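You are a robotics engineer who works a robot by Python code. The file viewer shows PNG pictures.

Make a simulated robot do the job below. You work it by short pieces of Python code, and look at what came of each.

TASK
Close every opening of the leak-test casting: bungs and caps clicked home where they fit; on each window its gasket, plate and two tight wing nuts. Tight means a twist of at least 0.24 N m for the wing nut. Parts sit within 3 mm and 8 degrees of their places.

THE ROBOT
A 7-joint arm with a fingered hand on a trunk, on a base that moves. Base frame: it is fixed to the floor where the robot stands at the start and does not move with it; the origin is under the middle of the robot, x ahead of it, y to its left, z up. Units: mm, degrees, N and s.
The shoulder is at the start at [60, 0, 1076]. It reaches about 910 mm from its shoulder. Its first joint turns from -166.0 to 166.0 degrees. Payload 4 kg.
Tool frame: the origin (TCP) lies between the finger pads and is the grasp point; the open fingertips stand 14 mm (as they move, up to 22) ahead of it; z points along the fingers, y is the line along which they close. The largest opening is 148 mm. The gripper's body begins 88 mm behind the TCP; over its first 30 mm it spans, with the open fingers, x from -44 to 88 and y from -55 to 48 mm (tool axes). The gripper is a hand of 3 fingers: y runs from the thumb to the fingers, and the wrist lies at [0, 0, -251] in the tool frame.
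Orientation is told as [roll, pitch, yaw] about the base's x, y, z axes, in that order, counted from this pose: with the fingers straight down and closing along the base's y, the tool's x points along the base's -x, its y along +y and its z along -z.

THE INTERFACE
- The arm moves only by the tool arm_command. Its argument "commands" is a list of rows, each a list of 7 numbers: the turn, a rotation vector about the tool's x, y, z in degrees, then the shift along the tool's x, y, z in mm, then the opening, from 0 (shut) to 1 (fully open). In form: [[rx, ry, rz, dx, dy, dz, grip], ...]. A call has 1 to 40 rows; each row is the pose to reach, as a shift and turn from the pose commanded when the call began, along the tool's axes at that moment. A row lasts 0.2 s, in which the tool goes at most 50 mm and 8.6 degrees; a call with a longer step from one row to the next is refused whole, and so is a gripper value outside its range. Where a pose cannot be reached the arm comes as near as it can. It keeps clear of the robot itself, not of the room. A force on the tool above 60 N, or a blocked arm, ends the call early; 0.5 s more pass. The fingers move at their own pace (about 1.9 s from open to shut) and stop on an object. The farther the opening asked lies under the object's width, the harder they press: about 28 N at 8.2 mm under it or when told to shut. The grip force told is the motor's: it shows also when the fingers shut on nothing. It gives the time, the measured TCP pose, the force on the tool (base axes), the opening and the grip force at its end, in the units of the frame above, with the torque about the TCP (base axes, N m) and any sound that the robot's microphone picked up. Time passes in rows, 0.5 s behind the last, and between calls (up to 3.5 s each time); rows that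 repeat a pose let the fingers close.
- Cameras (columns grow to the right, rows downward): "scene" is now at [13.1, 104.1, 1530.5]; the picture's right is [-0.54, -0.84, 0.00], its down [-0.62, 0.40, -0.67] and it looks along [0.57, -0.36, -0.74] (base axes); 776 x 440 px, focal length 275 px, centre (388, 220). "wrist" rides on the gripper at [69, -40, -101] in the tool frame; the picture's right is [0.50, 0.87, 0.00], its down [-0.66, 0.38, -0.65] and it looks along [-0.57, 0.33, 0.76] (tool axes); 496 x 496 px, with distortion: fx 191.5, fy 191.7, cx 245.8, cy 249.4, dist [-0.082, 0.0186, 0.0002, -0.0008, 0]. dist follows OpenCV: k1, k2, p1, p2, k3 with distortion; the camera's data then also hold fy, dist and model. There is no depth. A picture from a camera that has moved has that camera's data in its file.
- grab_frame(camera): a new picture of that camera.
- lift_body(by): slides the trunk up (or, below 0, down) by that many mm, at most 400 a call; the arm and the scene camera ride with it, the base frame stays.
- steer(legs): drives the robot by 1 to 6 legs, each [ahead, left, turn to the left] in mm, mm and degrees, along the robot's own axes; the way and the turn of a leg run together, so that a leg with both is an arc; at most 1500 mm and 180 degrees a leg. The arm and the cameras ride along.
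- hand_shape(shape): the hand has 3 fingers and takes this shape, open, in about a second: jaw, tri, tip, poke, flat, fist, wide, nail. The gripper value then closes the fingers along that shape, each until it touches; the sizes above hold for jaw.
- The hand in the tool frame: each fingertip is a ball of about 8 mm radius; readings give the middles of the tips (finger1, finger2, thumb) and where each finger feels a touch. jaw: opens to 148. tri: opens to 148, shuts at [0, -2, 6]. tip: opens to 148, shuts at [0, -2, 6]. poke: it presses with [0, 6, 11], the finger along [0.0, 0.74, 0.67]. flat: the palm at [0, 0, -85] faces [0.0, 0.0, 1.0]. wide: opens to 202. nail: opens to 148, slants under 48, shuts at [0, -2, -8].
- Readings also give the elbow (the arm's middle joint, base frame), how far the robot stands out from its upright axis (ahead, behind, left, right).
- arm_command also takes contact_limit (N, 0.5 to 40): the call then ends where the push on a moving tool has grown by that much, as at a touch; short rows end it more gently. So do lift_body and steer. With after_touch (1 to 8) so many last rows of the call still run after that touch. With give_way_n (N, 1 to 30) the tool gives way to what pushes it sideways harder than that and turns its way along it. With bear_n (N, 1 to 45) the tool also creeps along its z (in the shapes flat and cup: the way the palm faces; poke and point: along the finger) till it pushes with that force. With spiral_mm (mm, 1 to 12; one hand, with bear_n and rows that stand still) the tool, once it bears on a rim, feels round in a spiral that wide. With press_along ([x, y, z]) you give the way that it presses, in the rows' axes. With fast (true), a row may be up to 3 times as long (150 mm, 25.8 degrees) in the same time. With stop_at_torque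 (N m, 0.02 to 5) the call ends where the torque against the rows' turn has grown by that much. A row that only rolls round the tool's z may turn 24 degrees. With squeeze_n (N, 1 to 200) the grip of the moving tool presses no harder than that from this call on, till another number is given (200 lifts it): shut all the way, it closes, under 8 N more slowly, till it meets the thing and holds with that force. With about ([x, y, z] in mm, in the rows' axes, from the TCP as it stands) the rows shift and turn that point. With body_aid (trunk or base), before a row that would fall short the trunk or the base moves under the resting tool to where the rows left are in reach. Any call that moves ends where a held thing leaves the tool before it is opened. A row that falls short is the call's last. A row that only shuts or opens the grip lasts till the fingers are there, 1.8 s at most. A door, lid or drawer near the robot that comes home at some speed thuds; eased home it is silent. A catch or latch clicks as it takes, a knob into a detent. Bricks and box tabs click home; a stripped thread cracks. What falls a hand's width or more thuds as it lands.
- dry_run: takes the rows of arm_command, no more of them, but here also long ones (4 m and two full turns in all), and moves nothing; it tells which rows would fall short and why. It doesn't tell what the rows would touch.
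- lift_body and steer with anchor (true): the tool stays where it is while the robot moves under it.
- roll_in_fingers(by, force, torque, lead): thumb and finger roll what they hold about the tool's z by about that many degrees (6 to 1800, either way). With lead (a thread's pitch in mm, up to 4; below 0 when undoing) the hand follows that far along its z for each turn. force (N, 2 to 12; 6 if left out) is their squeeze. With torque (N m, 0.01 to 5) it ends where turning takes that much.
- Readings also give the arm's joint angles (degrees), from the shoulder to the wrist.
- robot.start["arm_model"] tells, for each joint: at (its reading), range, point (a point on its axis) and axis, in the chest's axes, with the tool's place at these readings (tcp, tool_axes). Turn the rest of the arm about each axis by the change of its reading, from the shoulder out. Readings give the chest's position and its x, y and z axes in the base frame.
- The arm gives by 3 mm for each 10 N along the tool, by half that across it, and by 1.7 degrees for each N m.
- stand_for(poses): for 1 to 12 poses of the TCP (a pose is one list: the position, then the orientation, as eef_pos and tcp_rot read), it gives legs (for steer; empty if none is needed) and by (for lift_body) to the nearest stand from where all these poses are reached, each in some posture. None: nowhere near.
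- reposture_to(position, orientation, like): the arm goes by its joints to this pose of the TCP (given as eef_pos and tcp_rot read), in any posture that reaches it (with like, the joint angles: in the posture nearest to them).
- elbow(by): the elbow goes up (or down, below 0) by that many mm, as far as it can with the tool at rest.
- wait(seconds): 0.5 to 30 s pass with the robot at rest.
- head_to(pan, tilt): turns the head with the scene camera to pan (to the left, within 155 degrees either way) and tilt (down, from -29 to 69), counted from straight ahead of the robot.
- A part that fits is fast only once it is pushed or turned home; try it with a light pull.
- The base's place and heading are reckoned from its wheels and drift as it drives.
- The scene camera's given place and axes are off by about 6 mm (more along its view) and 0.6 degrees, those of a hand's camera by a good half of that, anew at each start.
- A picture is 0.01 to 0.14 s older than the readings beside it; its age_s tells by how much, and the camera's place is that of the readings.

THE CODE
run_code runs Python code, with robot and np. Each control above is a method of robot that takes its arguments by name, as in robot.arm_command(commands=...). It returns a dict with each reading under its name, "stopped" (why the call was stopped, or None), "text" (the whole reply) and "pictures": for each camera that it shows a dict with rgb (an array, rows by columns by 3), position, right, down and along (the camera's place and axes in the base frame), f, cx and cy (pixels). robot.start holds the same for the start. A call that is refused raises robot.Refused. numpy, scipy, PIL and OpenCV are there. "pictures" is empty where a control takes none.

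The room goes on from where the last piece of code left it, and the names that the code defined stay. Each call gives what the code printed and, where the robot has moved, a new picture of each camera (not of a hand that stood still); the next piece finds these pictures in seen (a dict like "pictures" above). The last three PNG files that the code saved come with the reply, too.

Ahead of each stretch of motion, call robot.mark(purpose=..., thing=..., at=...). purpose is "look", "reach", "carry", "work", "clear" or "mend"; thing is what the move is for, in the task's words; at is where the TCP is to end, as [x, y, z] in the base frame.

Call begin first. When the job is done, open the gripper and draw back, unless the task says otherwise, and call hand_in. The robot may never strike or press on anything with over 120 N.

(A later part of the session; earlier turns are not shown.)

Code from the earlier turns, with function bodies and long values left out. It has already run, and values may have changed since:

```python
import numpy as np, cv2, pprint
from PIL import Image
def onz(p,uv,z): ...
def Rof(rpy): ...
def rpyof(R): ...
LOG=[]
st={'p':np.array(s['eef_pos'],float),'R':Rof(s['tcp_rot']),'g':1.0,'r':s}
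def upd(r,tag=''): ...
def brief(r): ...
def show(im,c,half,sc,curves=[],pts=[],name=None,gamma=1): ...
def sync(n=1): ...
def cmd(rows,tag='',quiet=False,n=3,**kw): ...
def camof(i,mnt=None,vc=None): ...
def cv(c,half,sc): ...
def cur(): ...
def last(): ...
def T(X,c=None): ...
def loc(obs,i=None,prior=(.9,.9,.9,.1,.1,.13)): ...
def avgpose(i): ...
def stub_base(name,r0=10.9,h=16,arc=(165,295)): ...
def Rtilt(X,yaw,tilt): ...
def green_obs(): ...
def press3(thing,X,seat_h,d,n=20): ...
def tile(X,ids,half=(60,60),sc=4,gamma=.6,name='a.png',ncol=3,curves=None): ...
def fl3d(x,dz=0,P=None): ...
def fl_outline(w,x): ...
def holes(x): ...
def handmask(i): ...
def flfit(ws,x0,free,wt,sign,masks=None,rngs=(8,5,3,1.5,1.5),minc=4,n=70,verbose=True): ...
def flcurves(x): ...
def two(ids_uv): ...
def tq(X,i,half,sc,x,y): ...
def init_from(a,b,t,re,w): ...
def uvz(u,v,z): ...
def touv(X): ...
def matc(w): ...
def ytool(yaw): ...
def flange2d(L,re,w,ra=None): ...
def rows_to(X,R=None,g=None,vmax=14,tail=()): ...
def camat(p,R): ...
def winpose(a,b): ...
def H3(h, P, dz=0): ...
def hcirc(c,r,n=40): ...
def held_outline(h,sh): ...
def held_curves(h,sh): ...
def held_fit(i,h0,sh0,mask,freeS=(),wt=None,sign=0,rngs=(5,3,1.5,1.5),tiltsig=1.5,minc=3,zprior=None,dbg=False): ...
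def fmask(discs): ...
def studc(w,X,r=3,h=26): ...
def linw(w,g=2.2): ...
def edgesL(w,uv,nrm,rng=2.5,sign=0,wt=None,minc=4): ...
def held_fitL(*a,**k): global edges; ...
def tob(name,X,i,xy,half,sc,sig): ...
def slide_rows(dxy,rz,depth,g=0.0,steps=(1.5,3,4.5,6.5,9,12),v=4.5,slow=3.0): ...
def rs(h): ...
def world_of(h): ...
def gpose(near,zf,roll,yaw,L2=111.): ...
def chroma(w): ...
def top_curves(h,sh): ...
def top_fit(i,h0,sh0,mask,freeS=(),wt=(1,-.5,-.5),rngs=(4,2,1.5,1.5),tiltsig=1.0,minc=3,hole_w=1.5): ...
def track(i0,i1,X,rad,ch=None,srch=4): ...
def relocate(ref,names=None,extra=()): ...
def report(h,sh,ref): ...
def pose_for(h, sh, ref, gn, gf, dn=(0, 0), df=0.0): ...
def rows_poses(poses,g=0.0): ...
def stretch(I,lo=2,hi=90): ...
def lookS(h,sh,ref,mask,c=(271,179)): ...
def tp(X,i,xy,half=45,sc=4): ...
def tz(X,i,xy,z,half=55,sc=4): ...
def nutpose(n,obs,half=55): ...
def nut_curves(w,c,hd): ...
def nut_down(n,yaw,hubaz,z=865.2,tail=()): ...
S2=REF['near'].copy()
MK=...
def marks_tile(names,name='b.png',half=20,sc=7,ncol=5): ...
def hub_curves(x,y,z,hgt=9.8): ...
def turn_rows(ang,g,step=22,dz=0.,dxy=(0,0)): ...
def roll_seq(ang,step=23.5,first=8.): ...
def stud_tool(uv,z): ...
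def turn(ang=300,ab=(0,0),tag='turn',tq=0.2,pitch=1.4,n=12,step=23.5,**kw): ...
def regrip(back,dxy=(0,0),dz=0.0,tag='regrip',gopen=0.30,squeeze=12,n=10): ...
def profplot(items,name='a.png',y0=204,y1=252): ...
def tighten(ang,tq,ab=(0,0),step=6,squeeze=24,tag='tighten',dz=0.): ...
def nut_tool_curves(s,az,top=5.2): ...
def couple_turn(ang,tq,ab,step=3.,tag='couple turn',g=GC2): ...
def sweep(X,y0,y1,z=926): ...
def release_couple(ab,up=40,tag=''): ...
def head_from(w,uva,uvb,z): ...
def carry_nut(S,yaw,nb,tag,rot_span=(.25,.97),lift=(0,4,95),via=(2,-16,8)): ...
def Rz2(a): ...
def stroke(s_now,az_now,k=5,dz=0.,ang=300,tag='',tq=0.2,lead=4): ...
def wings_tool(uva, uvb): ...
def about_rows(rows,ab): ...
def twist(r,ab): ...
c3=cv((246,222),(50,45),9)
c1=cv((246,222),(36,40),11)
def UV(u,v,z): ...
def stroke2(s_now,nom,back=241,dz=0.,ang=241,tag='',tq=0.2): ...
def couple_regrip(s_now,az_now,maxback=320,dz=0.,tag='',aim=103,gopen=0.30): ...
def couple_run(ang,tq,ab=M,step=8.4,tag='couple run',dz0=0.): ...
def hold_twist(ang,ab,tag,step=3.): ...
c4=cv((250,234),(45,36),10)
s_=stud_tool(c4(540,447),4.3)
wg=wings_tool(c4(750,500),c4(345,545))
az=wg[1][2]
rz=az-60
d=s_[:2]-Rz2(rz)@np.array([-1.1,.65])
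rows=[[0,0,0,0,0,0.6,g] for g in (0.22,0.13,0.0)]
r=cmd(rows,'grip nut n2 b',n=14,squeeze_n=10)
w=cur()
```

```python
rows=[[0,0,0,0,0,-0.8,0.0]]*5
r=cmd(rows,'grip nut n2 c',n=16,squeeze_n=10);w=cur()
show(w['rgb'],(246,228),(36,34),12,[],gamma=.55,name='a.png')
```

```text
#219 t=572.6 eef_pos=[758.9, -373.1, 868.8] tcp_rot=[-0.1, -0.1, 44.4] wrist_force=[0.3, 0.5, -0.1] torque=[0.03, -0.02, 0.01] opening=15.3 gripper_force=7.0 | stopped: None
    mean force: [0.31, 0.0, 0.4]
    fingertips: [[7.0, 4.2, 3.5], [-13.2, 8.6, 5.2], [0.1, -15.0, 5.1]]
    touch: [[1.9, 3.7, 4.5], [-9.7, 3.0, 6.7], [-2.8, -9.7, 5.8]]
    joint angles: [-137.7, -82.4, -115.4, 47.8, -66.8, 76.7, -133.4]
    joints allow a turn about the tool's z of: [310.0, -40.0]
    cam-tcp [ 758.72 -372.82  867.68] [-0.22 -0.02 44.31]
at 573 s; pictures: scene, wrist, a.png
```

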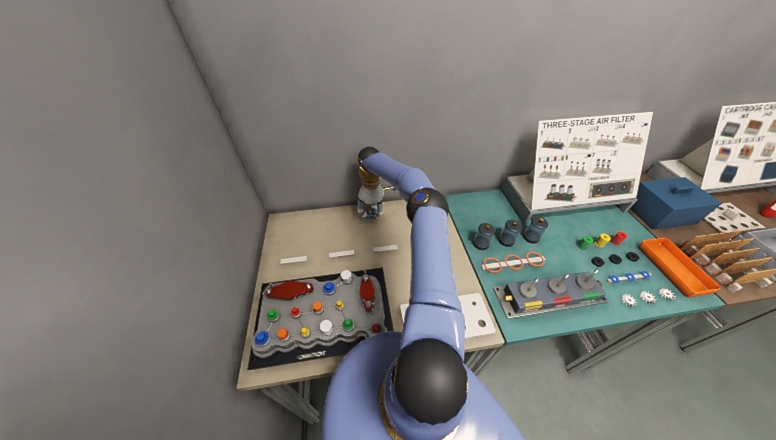

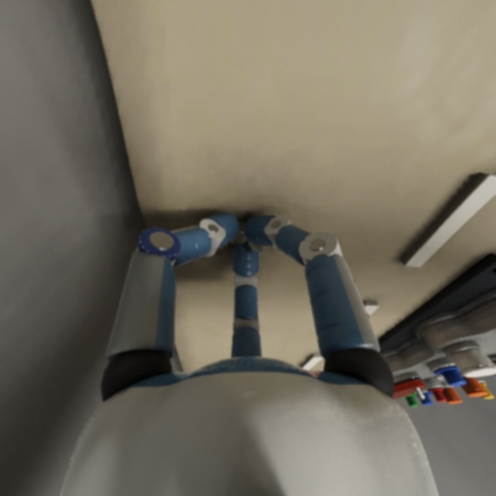

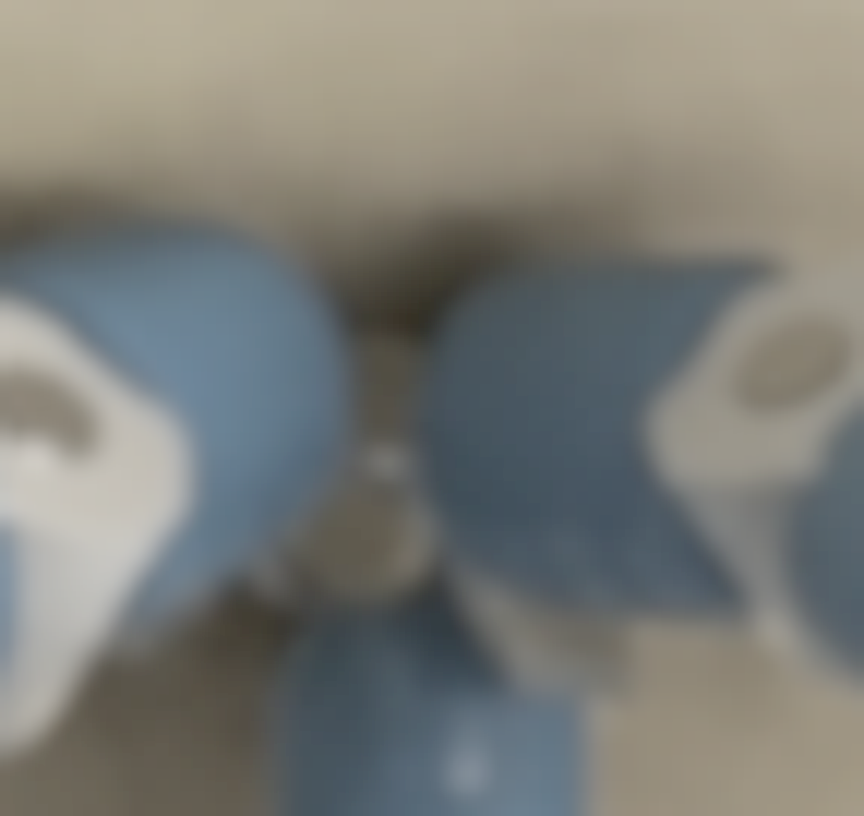

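```python
c5=cv((246,228),(36,34),12);s_=stud_tool(c5(362,542),5.8);wa=stud_tool(c5(572,668),5.8-9.3);print(s_,wa,np.degrees(np.arctan2(*(wa-s_)[[1,0]])))
az=np.degrees(np.arctan2(*(wa-s_)[[1,0]]));rz=az-60
d=s_[:2]-Rz2(rz)@np.array([-1.1,.65])
robot.mark(purpose='mend',thing='wing nut',at=[float(x) for x in st['p']+st['R']@np.r_[d,1.1]])
rows=[[0,0,0,0,0,0,0.19],[0,0,float(rz/2),float(d[0]/2),float(d[1]/2),0.6,0.19],[0,0,float(rz),float(d[0]),float(d[1]),1.1,0.19]]
r=cmd(rows,'recentre n2 b',n=14);w=cur();print(st['p'])
show(w['rgb'],(246,222),(50,45),9,hub_curves(-1.1,.65,5.0)[:2]+nut_tool_curves(np.array([-1.1,.65,5.0]),60,top=9.3)[1:],gamma=.6,name='a.png')
```

```text
[-5.35 -2.34  5.8 ] [-0.97  9.59 -3.5 ] 69.82171507950413
#220 t=574.5 eef_pos=[761.3, -373.1, 867.2] tcp_rot=[-0.1, -0.2, 34.4] wrist_force=[0.3, -0.7, 0.1] torque=[0.04, 0.02, -0.01] opening=27.4 gripper_force=0.2 | stopped: None
    fingertips: [[18.0, 11.4, 5.8], [-17.9, 10.7, 5.1], [-0.2, -21.9, 5.3]]
    joint angles: [-138.7, -82.6, -116.0, 46.1, -66.2, 76.8, -124.2]
    joints allow a turn about the tool's z of: [300.0, -40.0]
    cam-tcp [ 762.1  -371.68  866.88] [-0.13 -0.14 34.53]
[ 761.85 -376.26  867.04]
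at 574 s; pictures: scene, wrist, a.png
```

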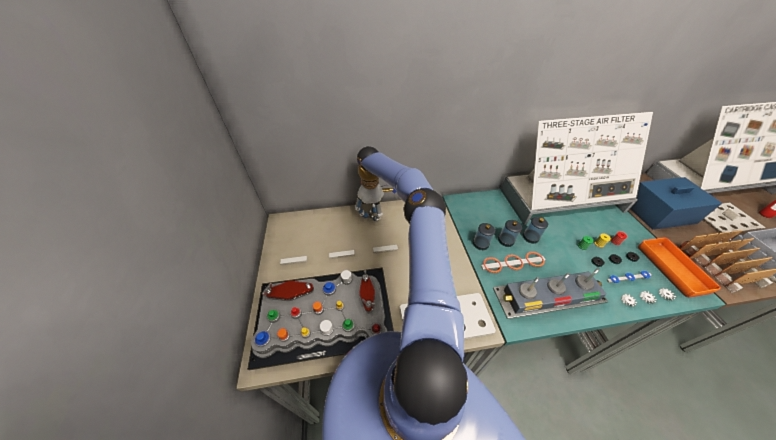

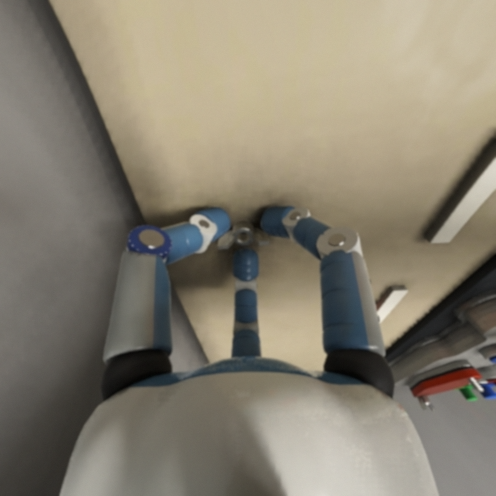

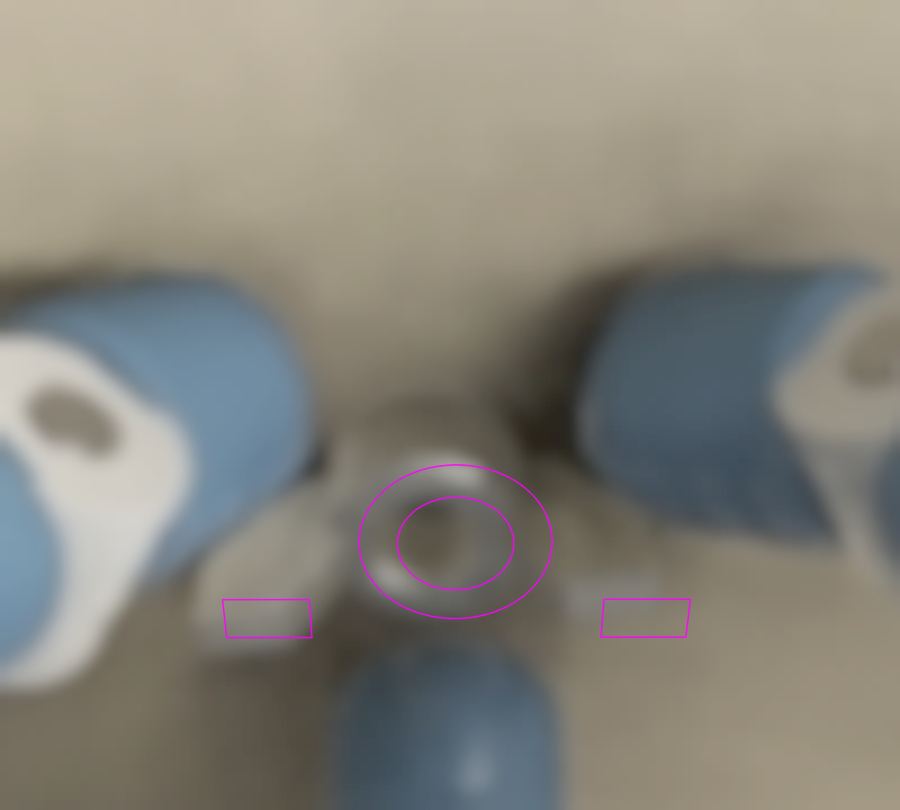

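```python
w=cur();s_=stud_tool(c3(430,540),5.0);wg=wings_tool(c3(613,598),c3(248,636));print(s_,wg[1])
rz=wg[1][2]-60;d=s_[:2]-Rz2(rz)@np.array([-1.1,.65])
robot.mark(purpose='reach',thing='wing nut',at=[float(x) for x in st['p']+st['R']@np.r_[d,0]])
e=[0,0,float(rz),float(d[0]),float(d[1]),0.]
rows=[e+[0.19],e+[0.19],e+[0.15],e+[0.11],e+[0.07],e+[0.0]]
r=cmd(rows,'grip nut n2 d',n=14,squeeze_n=10);w=cur()
show(w['rgb'],(246,228),(36,34),12,hub_curves(-1.1,.65,4.3),gamma=.55,name='a.png')
```

```text
[-1.76 -1.31  5.  ] (-5, array([-1.5, -1.5]), np.float64(52.4), np.float64(28.1))
#221 t=577.1 eef_pos=[763.7, -373.4, 870.5] tcp_rot=[-0.1, -0.3, 42.0] wrist_force=[0.1, -0.6, 5.3] torque=[0.03, -0.03, 0.02] opening=16.7 gripper_force=7.1 | stopped: None
    mean force: [0.03, 0.05, 1.44]
    fingertips: [[10.3, 5.7, 4.0], [-9.6, 6.0, 2.3], [0.4, -13.1, 3.9]]
    touch: [[5.4, 2.8, 6.9], [-8.0, 4.1, 10.5], [0.3, -8.1, 6.9]]
    joint angles: [-139.3, -83.1, -115.2, 44.4, -66.6, 77.6, -132.6]
    joints allow a turn about the tool's z of: [310.0, -40.0]
    cam-tcp [ 765.39 -372.49  869.66] [-0.2  -0.24 41.98]
at 577 s; pictures: scene, wrist, a.png
```

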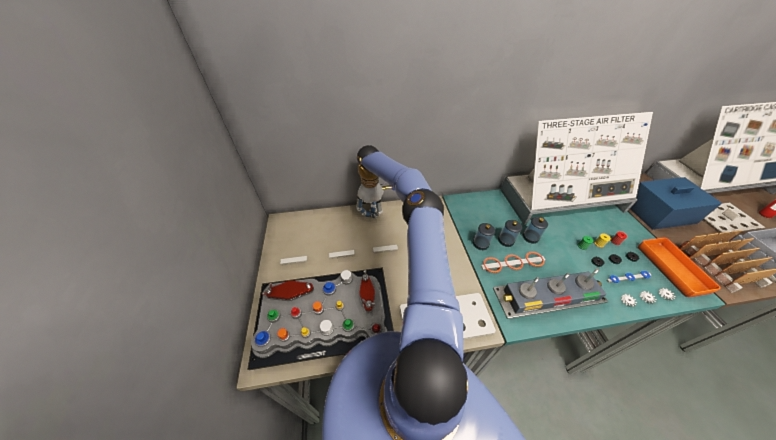

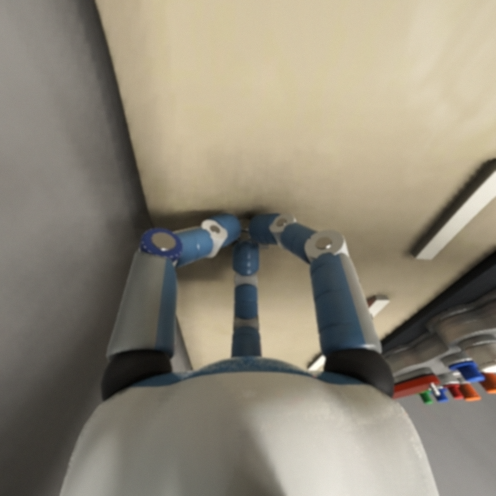

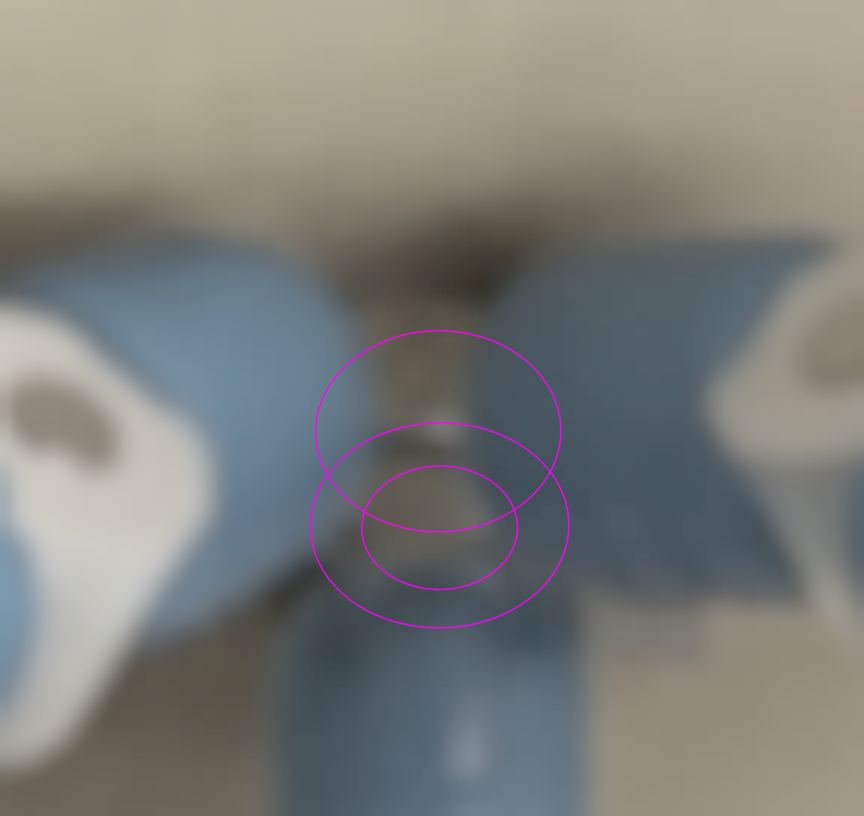

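```python
robot.mark(purpose='mend',thing='wing nut',at=[float(st['p'][0]),float(st['p'][1]),865.8])
rows=[[0,0,0,0,0,0,0.19],[0,0,0,0,0,0.8,0.19],[0,0,0,0,0,1.4,0.19]]
r=cmd(rows,'recentre n2 c',n=20);w=cur();print(st['p'])
show(w['rgb'],(246,222),(50,45),9,hub_curves(-1.1,.65,5.0)[:2]+nut_tool_curves(np.array([-1.1,.65,5.0]),60,top=9.3)[1:],gamma=.6,name='a.png')
for i in list(range(148,153))+[170,171,191,192]+list(range(214,len(LOG))):
    L_=LOG[i];print(i,L_['tag'],L_['p'][2],L_.get('pc',[0,0,0])[2].round(1) if 'pc' in L_ else None,L_['r']['tcp_rot'],L_['r'].get('touch'),L_['r']['wrist_force'])
a=camof(214);Image.fromarray(np.hstack([show(a['rgb'],(425,300),(70,130),3,[],gamma=.8),show(w['rgb'],(425,300),(70,130),3,[],gamma=.8)])).save('b.png')
```

```text
#222 t=579.5 eef_pos=[764.3, -373.2, 865.1] tcp_rot=[-0.1, -0.2, 42.0] wrist_force=[-0.3, -0.5, 0.6] torque=[0.01, -0.02, 0.01] opening=28.3 gripper_force=0.0 | stopped: None
    fingertips: [[18.0, 12.0, 5.3], [-19.0, 10.7, 6.0], [-0.1, -22.0, 5.7]]
    joint angles: [-139.4, -83.6, -115.4, 44.2, -66.8, 77.3, -132.6]
    joints allow a turn about the tool's z of: [310.0, -40.0]
    cam-tcp [ 764.8  -373.27  865.32] [-0.15 -0.1  42.01]
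[ 764.69 -377.12  865.21]
148 clear plate S 955.7 955.4 [-0.6, -0.2, -22.6] None [-0.2, -0.7, 0.3]
149 hover nut n3 892.8 892.2 [0.5, 0.1, 25.7] None [0.5, 0.0, 0.0]
150 down nut n3 865.4 867.4 [-0.1, -0.2, 25.8] None [0.3, 0.0, 0.1]
151 grip nut n3 865.7 864.1 [-0.1, -0.2, 25.8] [[5.9, 4.5, 5.4], [-7.5, 4.6, 6.2], [-1.5, -7.7, 6.7]] [0.2, -0.2, 0.0]
152 carry nut n3 956.7 959.0 [-0.1, 0.0, 110.4] [[6.5, 5.2, 6.0], [-7.7, 5.7, 6.2], [0.4, -5.7, 6.1]] [-0.4, 0.3, 0.8]
170 down nut n4 867.6 867.1 [-0.1, 0.1, -3.1] None [0.2, -0.2, 0.2]
171 grip nut n4 865.1 865.0 [-0.1, 0.1, -3.1] [[4.5, 2.5, 5.8], [-7.5, 3.5, 4.9], [-2.0, -10.4, 5.2]] [0.5, 0.2, 0.2]
191 down nut n1 866.5 865.9 [0.1, 0.1, 35.9] None [0.6, 0.3, -0.5]
192 grip nut n1 864.6 863.6 [0.1, 0.1, 35.9] [[7.5, 5.7, 3.9], [-7.0, 5.4, 4.3], [2.2, -8.3, 3.9]] [0.2, -0.8, -0.5]
214 down nut n2 864.5 865.1 [-0.1, -0.3, 35.9] [[23.0, 14.3, 14.5], None, None] [-0.4, -0.4, 0.5]
215 grip nut n2 865.3 864.1 [-0.1, -0.3, 35.9] None [-0.5, -0.1, -0.2]
216 wait 865.6 864.4 [-0.1, -0.3, 35.9] [[8.8, 9.9, 5.7], [-9.6, 9.1, 10.9], [-3.2, 1.0, 5.7]] [0.6, 1.1, 0.5]
217 recentre n2 868.4 866.6 [-0.3, -0.1, 44.4] None [0.3, 0.3, -0.5]
218 grip nut n2 b 868.4 866.4 [-0.1, -0.1, 44.4] [[4.6, 4.8, 6.1], None, None] [-0.6, -0.4, 2.5]
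219 grip nut n2 c 868.8 867.7 [-0.1, -0.1, 44.4] [[1.9, 3.7, 4.5], [-9.7, 3.0, 6.7], [-2.8, -9.7, 5.8]] [0.3, 0.5, -0.1]
220 recentre n2 b 867.2 866.9 [-0.1, -0.2, 34.4] None [0.3, -0.7, 0.1]
221 grip nut n2 d 870.5 869.7 [-0.1, -0.3, 42.0] [[5.4, 2.8, 6.9], [-8.0, 4.1, 10.5], [0.3, -8.1, 6.9]] [0.1, -0.6, 5.3]
222 recentre n2 c 865.1 865.3 [-0.1, -0.2, 42.0] None [-0.3, -0.5, 0.6]
at 580 s; pictures: scene, wrist, a.png, b.png
```

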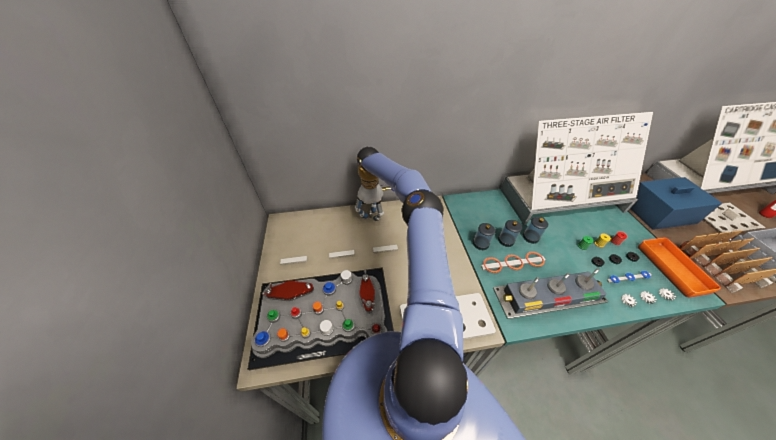

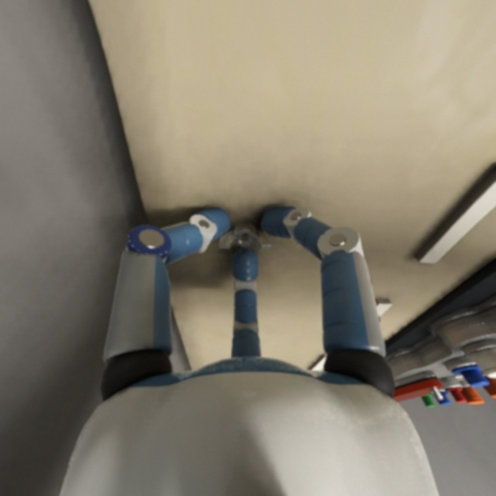

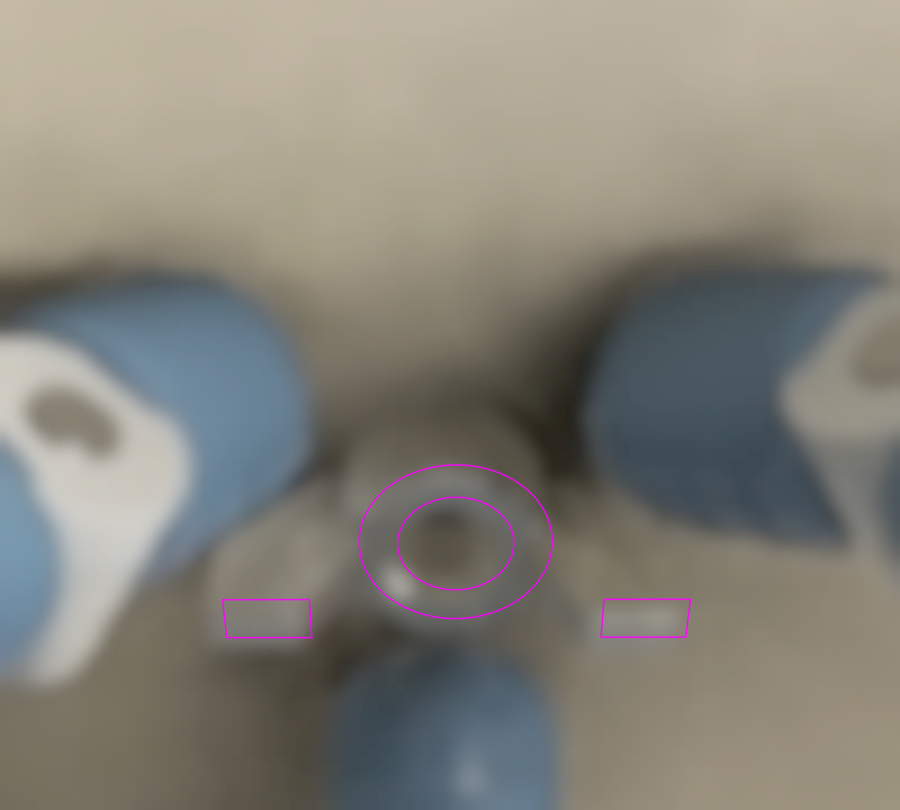

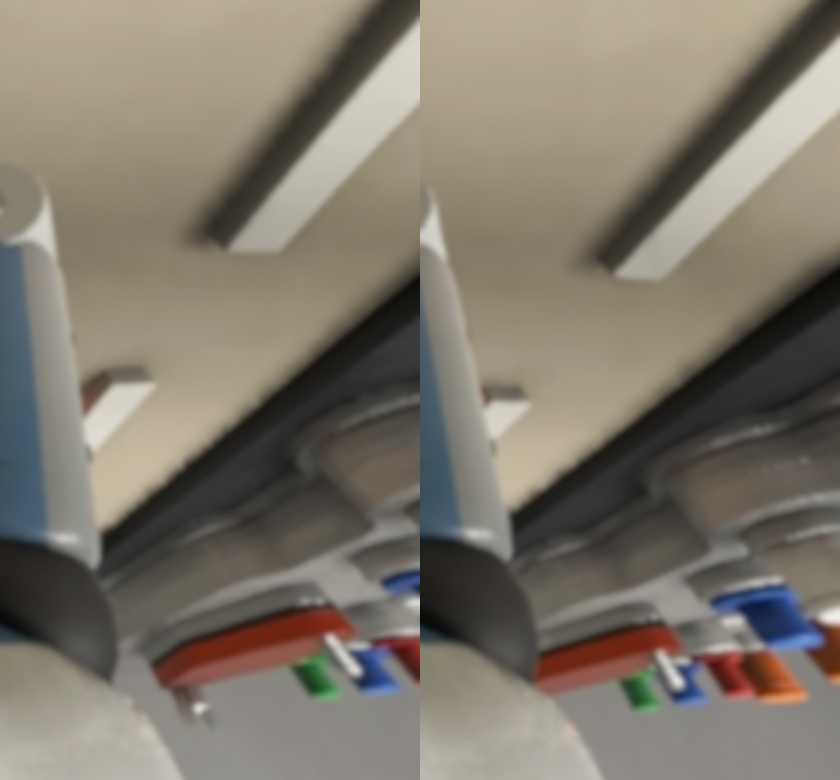

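```python
robot.mark(purpose='reach',thing='wing nut',at=[float(x) for x in st['p']])
e=[0,0,0,0,0,0.]
rows=[e+[0.15],e+[0.11],e+[0.07],e+[0.0]]
r=cmd(rows,'grip nut n2 e',n=14,squeeze_n=10);w=cur()
show(w['rgb'],(246,228),(36,34),12,hub_curves(-1.1,.65,4.3),gamma=.55,name='a.png')
```

```text
#223 t=581.0 eef_pos=[764.2, -373.3, 865.4] tcp_rot=[-0.1, -0.2, 42.0] wrist_force=[-0.1, 0.9, -0.4] torque=[-0.01, -0.03, 0.03] opening=19.4 gripper_force=10.3 | stopped: None
    mean force: [0.13, -0.07, -0.07]
    fingertips: [[10.8, 4.6, 3.2], [-13.1, 7.2, 3.0], [-0.1, -14.3, 4.3]]
    touch: [[5.8, 4.0, 4.9], [-8.4, 3.7, 4.0], [-2.3, -9.1, 3.5]]
    joint angles: [-139.4, -83.6, -115.4, 44.2, -66.8, 77.3, -132.5]
    joints allow a turn about the tool's z of: [310.0, -40.0]
    cam-tcp [ 764.82 -373.32  865.49] [-0.18 -0.09 42.02]
at 581 s; pictures: scene, wrist, a.png
```

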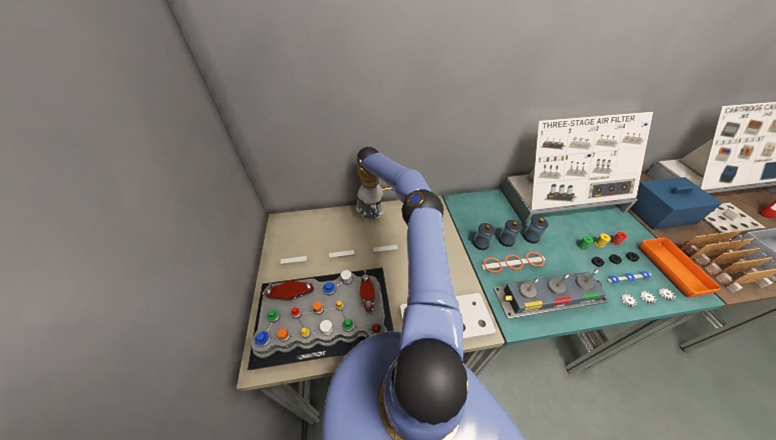

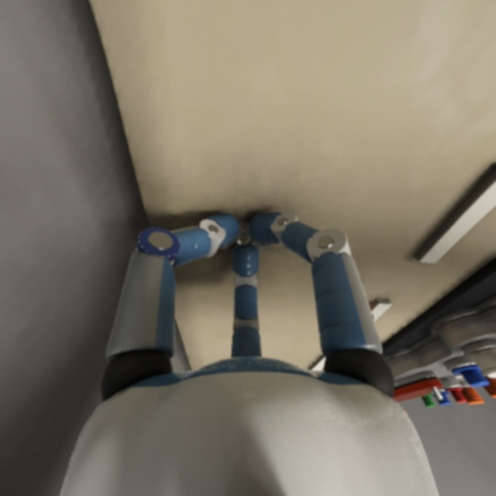

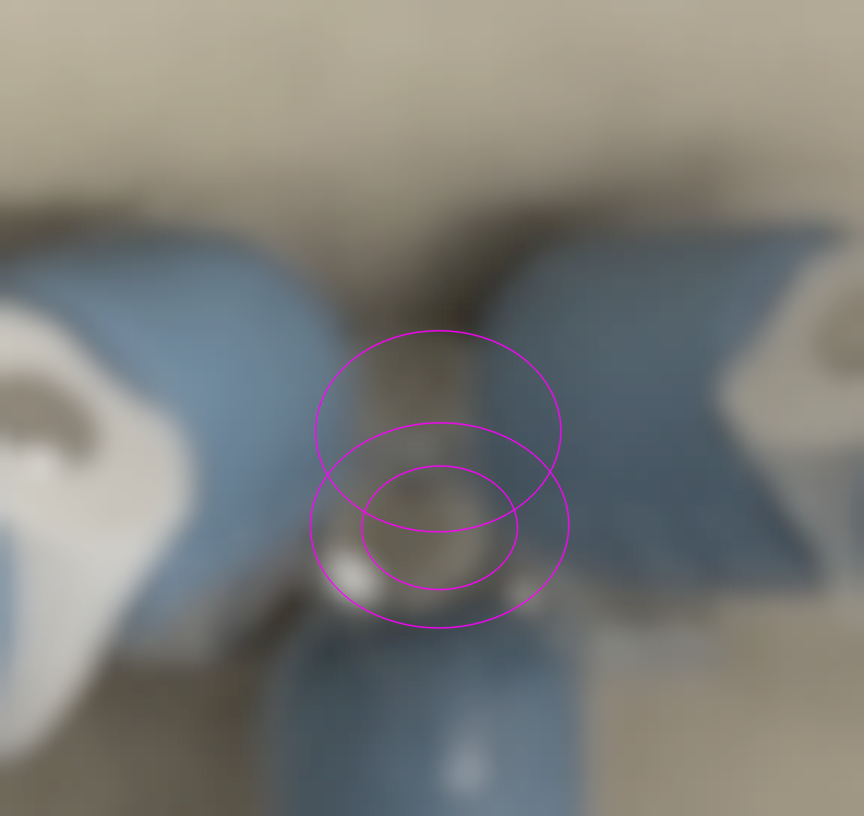

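```python
r=carry_nut(S2,134,(-2.4,-0.5),'carry nut n2',rot_span=(.27,.97),lift=(-8,8,96),via=(9,-15,8))
cs=marks_tile(['s2','s1','E','F','A','a','c','H','G','B','b','C','d','D','s4'])
w=cur();print(st['p'],rpyof(st['R']))
```

```text
#224 t=585.2 eef_pos=[571.4, -54.7, 962.0] tcp_rot=[-0.2, -0.1, 134.3] wrist_force=[-0.1, -0.1, -0.4] torque=[0.0, 0.0, 0.02] opening=18.9 gripper_force=10.1 | stopped: None
    fingertips: [[8.7, 5.4, 4.0], [-13.1, 7.2, 3.0], [0.6, -14.5, 4.1]]
    touch: [[3.6, 2.3, 4.0], [-8.9, 3.1, 4.0], [-1.8, -9.9, 4.1]]
    joint angles: [-135.9, -66.0, -95.8, 115.1, -70.1, 74.9, -157.4]
    joints allow a turn about the tool's z of: [290.0, -20.0]
    cam-tcp [570.6  -54.92 962.56] [ -0.21  -0.   134.39]
[572.8  -57.69 962.28] [ -0.2   -0.05 134.05]
at 585 s; pictures: scene, wrist, a.png, b.png
```

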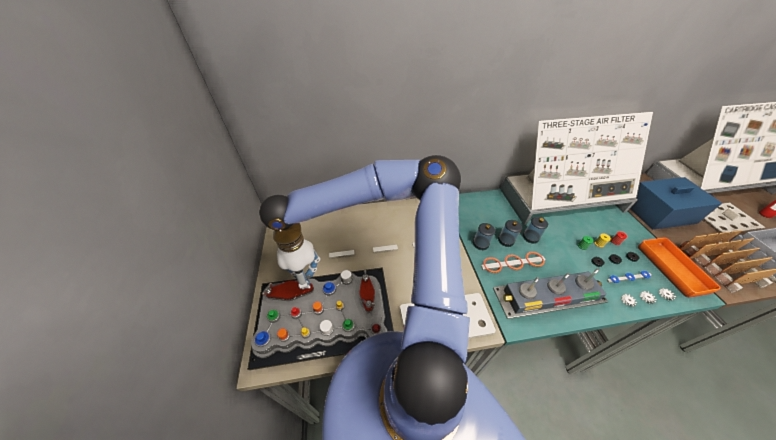

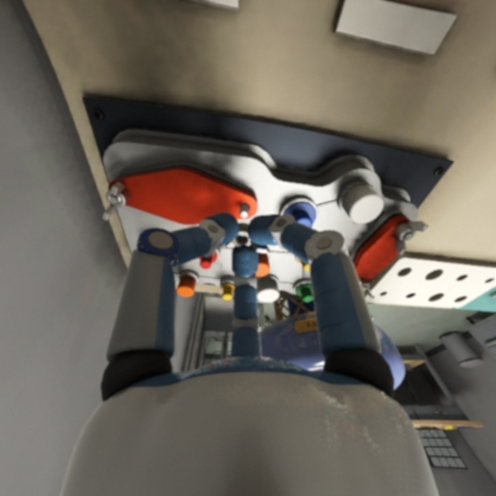

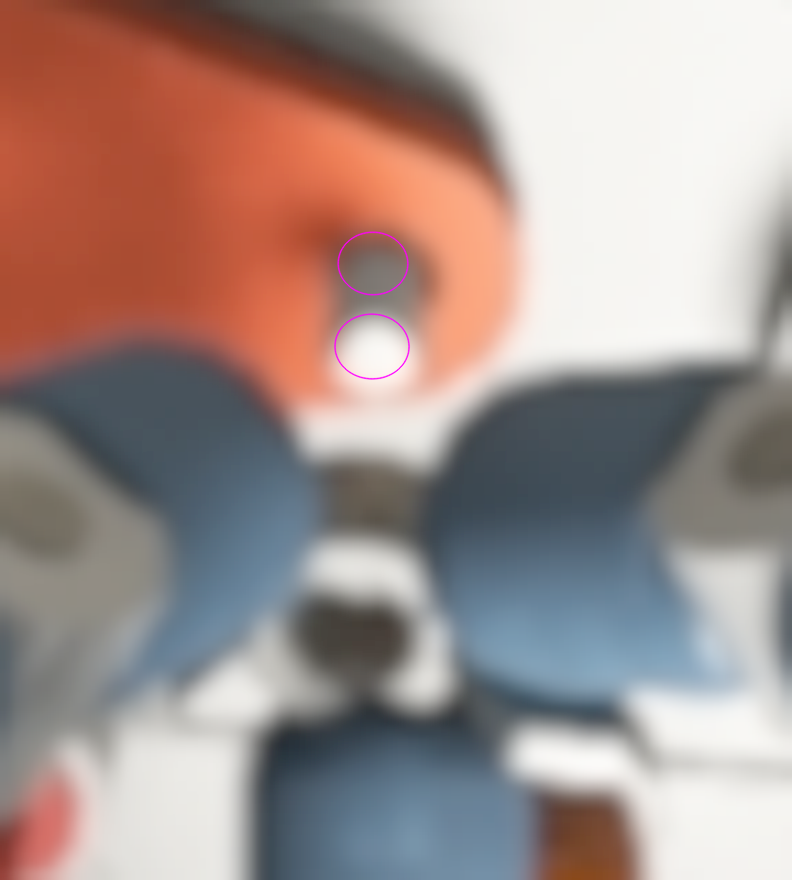

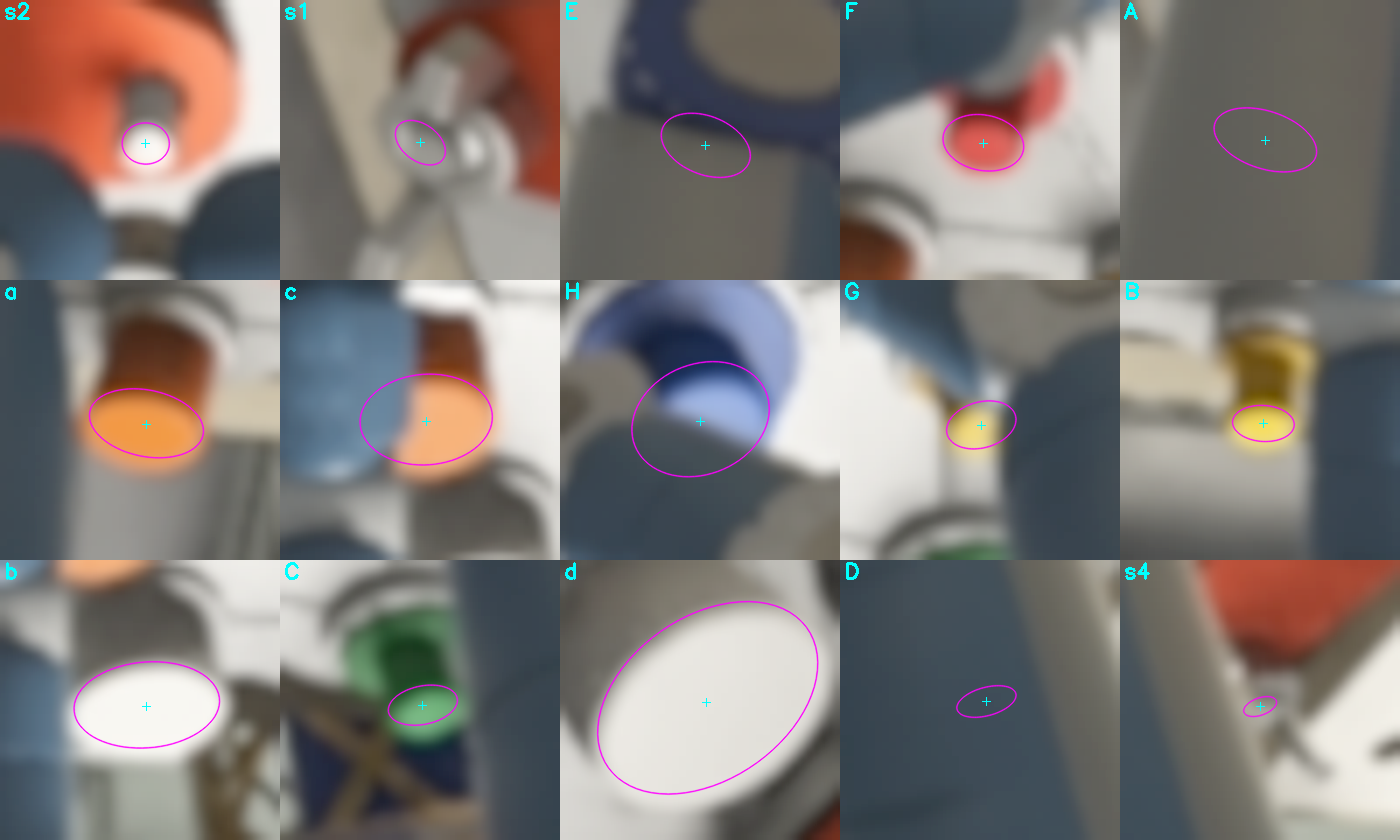

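```python
sn={'s2':(146,151),'F':(143,152),'a':(143,156),'B':(142,151),'b':(149,155),'C':(143,157),'d':(154,154)}
obs=[(MK[n][0],cs[n](*xy),0.5 if n!='s2' else 0.3) for n,xy in sn.items()]
loc(obs,prior=(1.2,1.2,1.5,.15,.15,.15))
w=cur();print(st['p'],rpyof(st['R']))
S2n=onz(w,c1(373,358),923.6);print('stud',S2n)
for z in (3,3.5,4,4.5): print(z,stud_tool(c1(354,626),z))
nb=stud_tool(c1(354,626),3.9)
ims=[show(w['rgb'],(244,232),(30,38),10,studc(w,S2n,2.9,13.5)+hub_curves(*nb)+nut_tool_curves(nb,67,top=9.3)[1:],gamma=1.0),show(w['rgb'],(244,232),(30,38),10,[],gamma=.7)]
Image.fromarray(np.hstack(ims)).save('a.png')
```

```text
loc [ 0.16  0.08 -1.87  0.02 -0.07  0.06] res [ 0.1  0.6 -0.4  0.1  0.3 -0.9  0.1  0.5 -0.5  0.1  0.4 -0.7 -0.1 -0.7]
[572.96 -57.61 960.41] [ -0.26  -0.02 134.11]
stud [572.56 -55.27 923.6 ]
3 [-2.49 -2.21  3.  ]
3.5 [-2.83 -2.03  3.5 ]
4 [-3.17 -1.84  4.  ]
4.5 [-3.52 -1.65  4.5 ]
at 585 s; pictures: a.png
```

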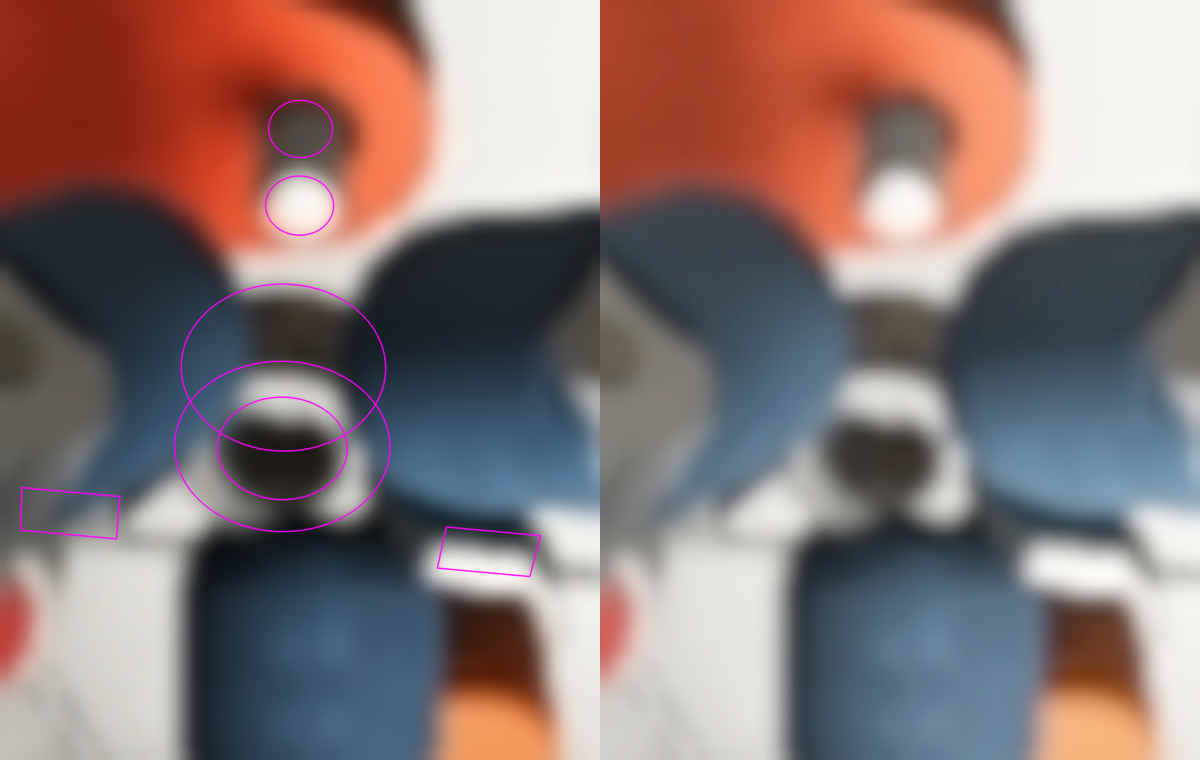

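```python
w=cur();NB=np.array([-3.4,-1.7,13.5])
REFN={'i':last(),'TP':{n:(MK[n][0].copy(),r_) for n,r_ in [('F',8),('a',13),('d',17),('B',7.5),('b',15),('C',8),('s1',9),('s3',9)]}}
Rt=Rof([0,0,134]);p=S2n+[0,0,1.9]-Rt@NB
rows=rows_to(p,Rt,vmax=6);print(p,np.round(rows[-1],2))
r=cmd(rows,'nut over s2',n=20,contact_limit=3.0)
relocate(REFN);w=cur();print(st['p'],rpyof(st['R']),'stud in tool',T(S2n))
show(w['rgb'],(246,228),(36,34),12,studc(w,S2n,2.9,13.5)+hub_curves(NB[0],NB[1],3.7),gamma=.9,name='a.png')
cs=marks_tile(['F','a','d','B','b','C','s1','s3','G','c'])
```

```text
[573.7 -58.9 939. ] [-0.26  0.02  0.11  1.45  0.46 21.41  0.  ]
#225 t=586.6 eef_pos=[571.8, -55.9, 939.6] tcp_rot=[0.3, -0.2, 134.2] wrist_force=[0.3, -0.3, -0.2] torque=[-0.01, 0.02, 0.0] opening=18.3 gripper_force=9.4 | stopped: None
    fingertips: [[9.9, 4.6, 2.8], [-13.0, 6.3, 4.0], [0.0, -15.3, 5.1]]
    touch: [[4.6, 1.4, 4.6], [-8.9, 2.7, 4.3], [-1.5, -9.6, 4.2]]
    joint angles: [-136.7, -67.6, -98.7, 115.2, -72.4, 73.4, -157.0]
    joints allow a turn about the tool's z of: [290.0, -20.0]
    cam-tcp [571.85 -56.92 938.11] [  0.19   0.11 134.37]
skip a 0.55
skip s1 1.12
skip a 0.56
skip s1 1.12
loc [ 0.59 -0.92 -0.96 -0.01 -0.01  0.03] res [ 1.  -0.4 -0.4 -0.3  0.   1.1 -1.5  0.3 -0.2 -0.8  0.8  0.1]
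[574.21 -60.22 937.89] [  0.24  -0.04 134.02] stud in tool [-4.69 -2.32 14.28]
at 587 s; pictures: scene, wrist, a.png, b.png
```

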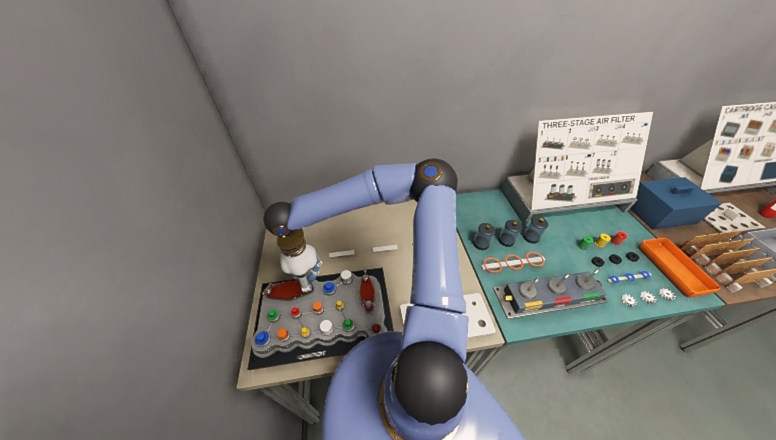

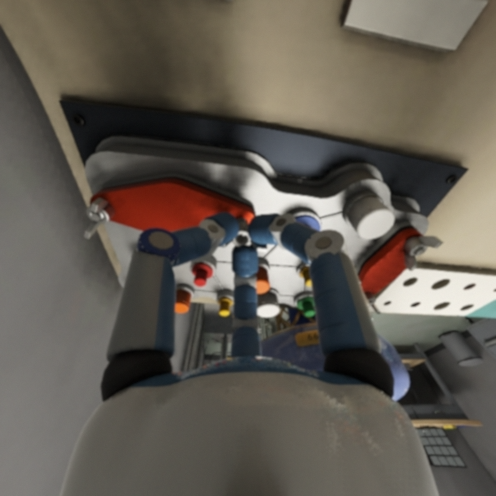

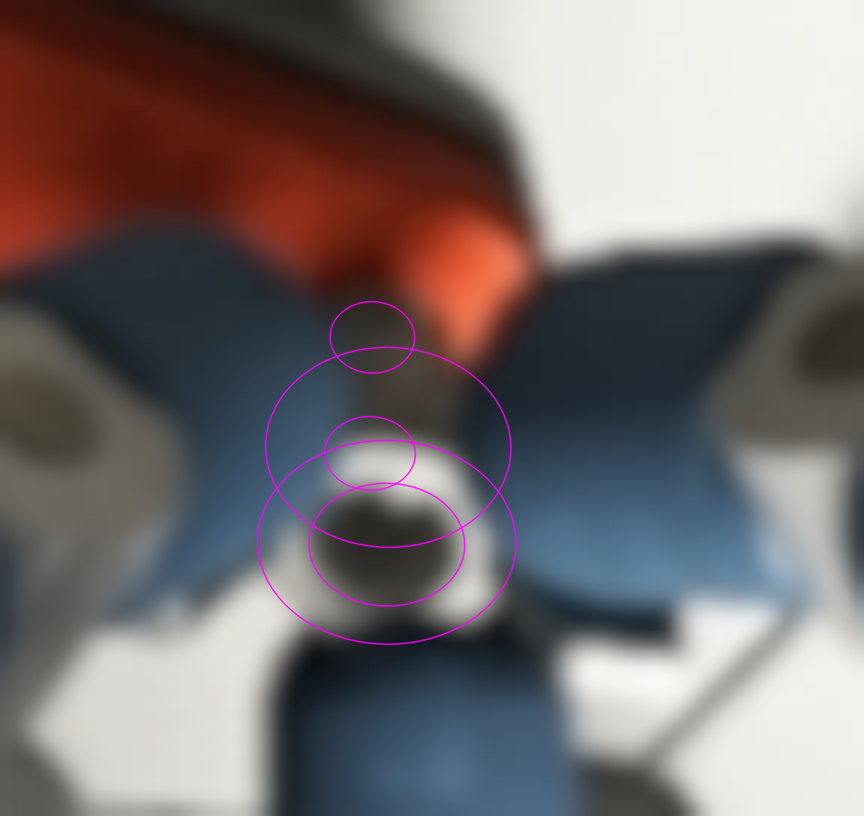

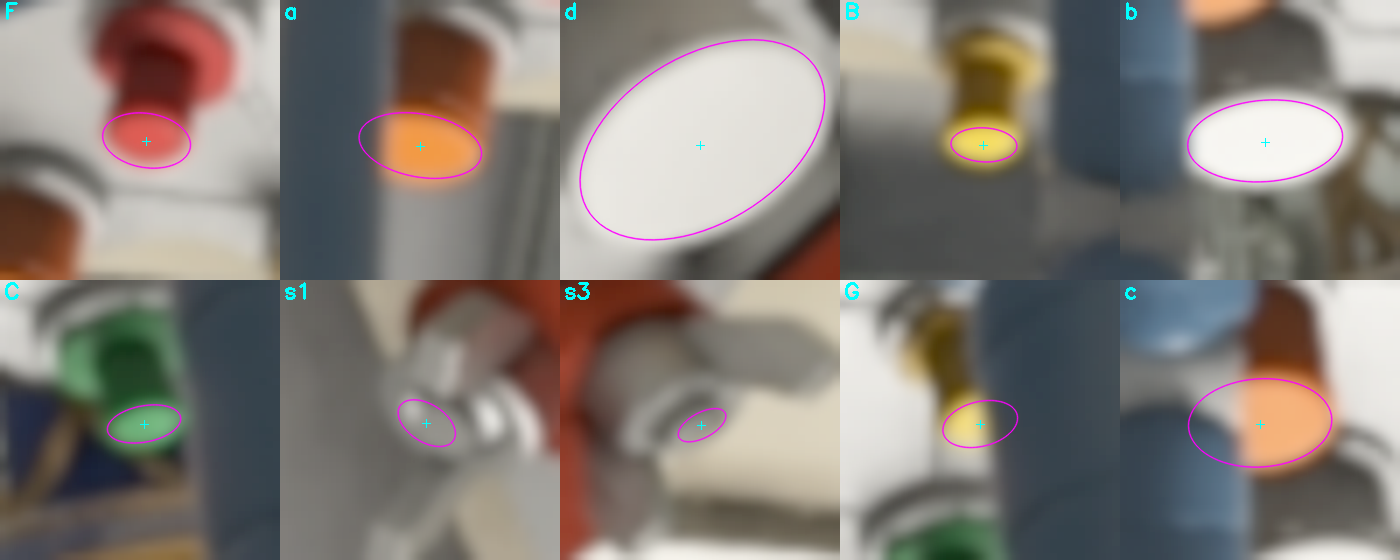

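```python
d=np.array([-0.85,-0.35])
rows=[[0,0,0,float(d[0]),float(d[1]),0.0,0.],[0,0,0,float(d[0]),float(d[1]),0.7,0.]]+[[0,0,0,float(d[0]),float(d[1]),float(z),0.] for z in np.arange(2.0,11.6,1.35)]
r=cmd(rows,'nut on s2',n=20,contact_limit=3.5)
relocate(REFN,names=['F','d','B','b','C','s3']);w=cur();print(st['p'],rpyof(st['R']),'stud in tool',T(S2n),'F',st['R'].T@np.array(r['wrist_force']))
show(w['rgb'],(246,232),(36,34),12,studc(w,S2n,2.9,13.5)+hub_curves(NB[0],NB[1],3.7),gamma=.9,name='a.png')
```

```text
#226 t=589.0 eef_pos=[571.5, -54.4, 931.1] tcp_rot=[0.3, -0.2, 134.3] wrist_force=[-2.1, 0.6, 1.2] torque=[0.01, -0.02, -0.01] opening=18.8 gripper_force=10.6 | stopped: stopped in row 9: the force on the tool changed by as much as was asked; the commanded pose now lies on the row's line, as far along as the tool got
    fingertips: [[9.7, 4.8, 3.4], [-13.0, 6.3, 4.0], [-0.5, -14.3, 3.5]]
    touch: [[4.9, 1.9, 4.3], [-9.3, 2.3, 4.1], [-1.4, -10.0, 3.1]]
    joint angles: [-137.2, -68.1, -99.8, 115.5, -73.5, 72.6, -156.3]
    joints allow a turn about the tool's z of: [300.0, -20.0]
    stopped in row 9: the force on the tool changed by as much as was asked; the commanded pose now lies on the row's line, as far along as the tool got
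    cam-tcp [571.96 -54.47 930.42] [  0.21   0.02 134.26]
loc [-0.35 -1.57 -1.27 -0.02 -0.03  0.08] res [ 0.9 -0.3 -0.8  0.2 -0.   0.9 -1.2 -0.3  1.3 -1.3  0.7  0.2]
[573.18 -58.89 929.49] [  0.25  -0.05 134.06] stud in tool [-3.02 -2.1   5.89] F [-1.89  1.1  -1.19]
at 589 s; pictures: scene, wrist, a.png
```

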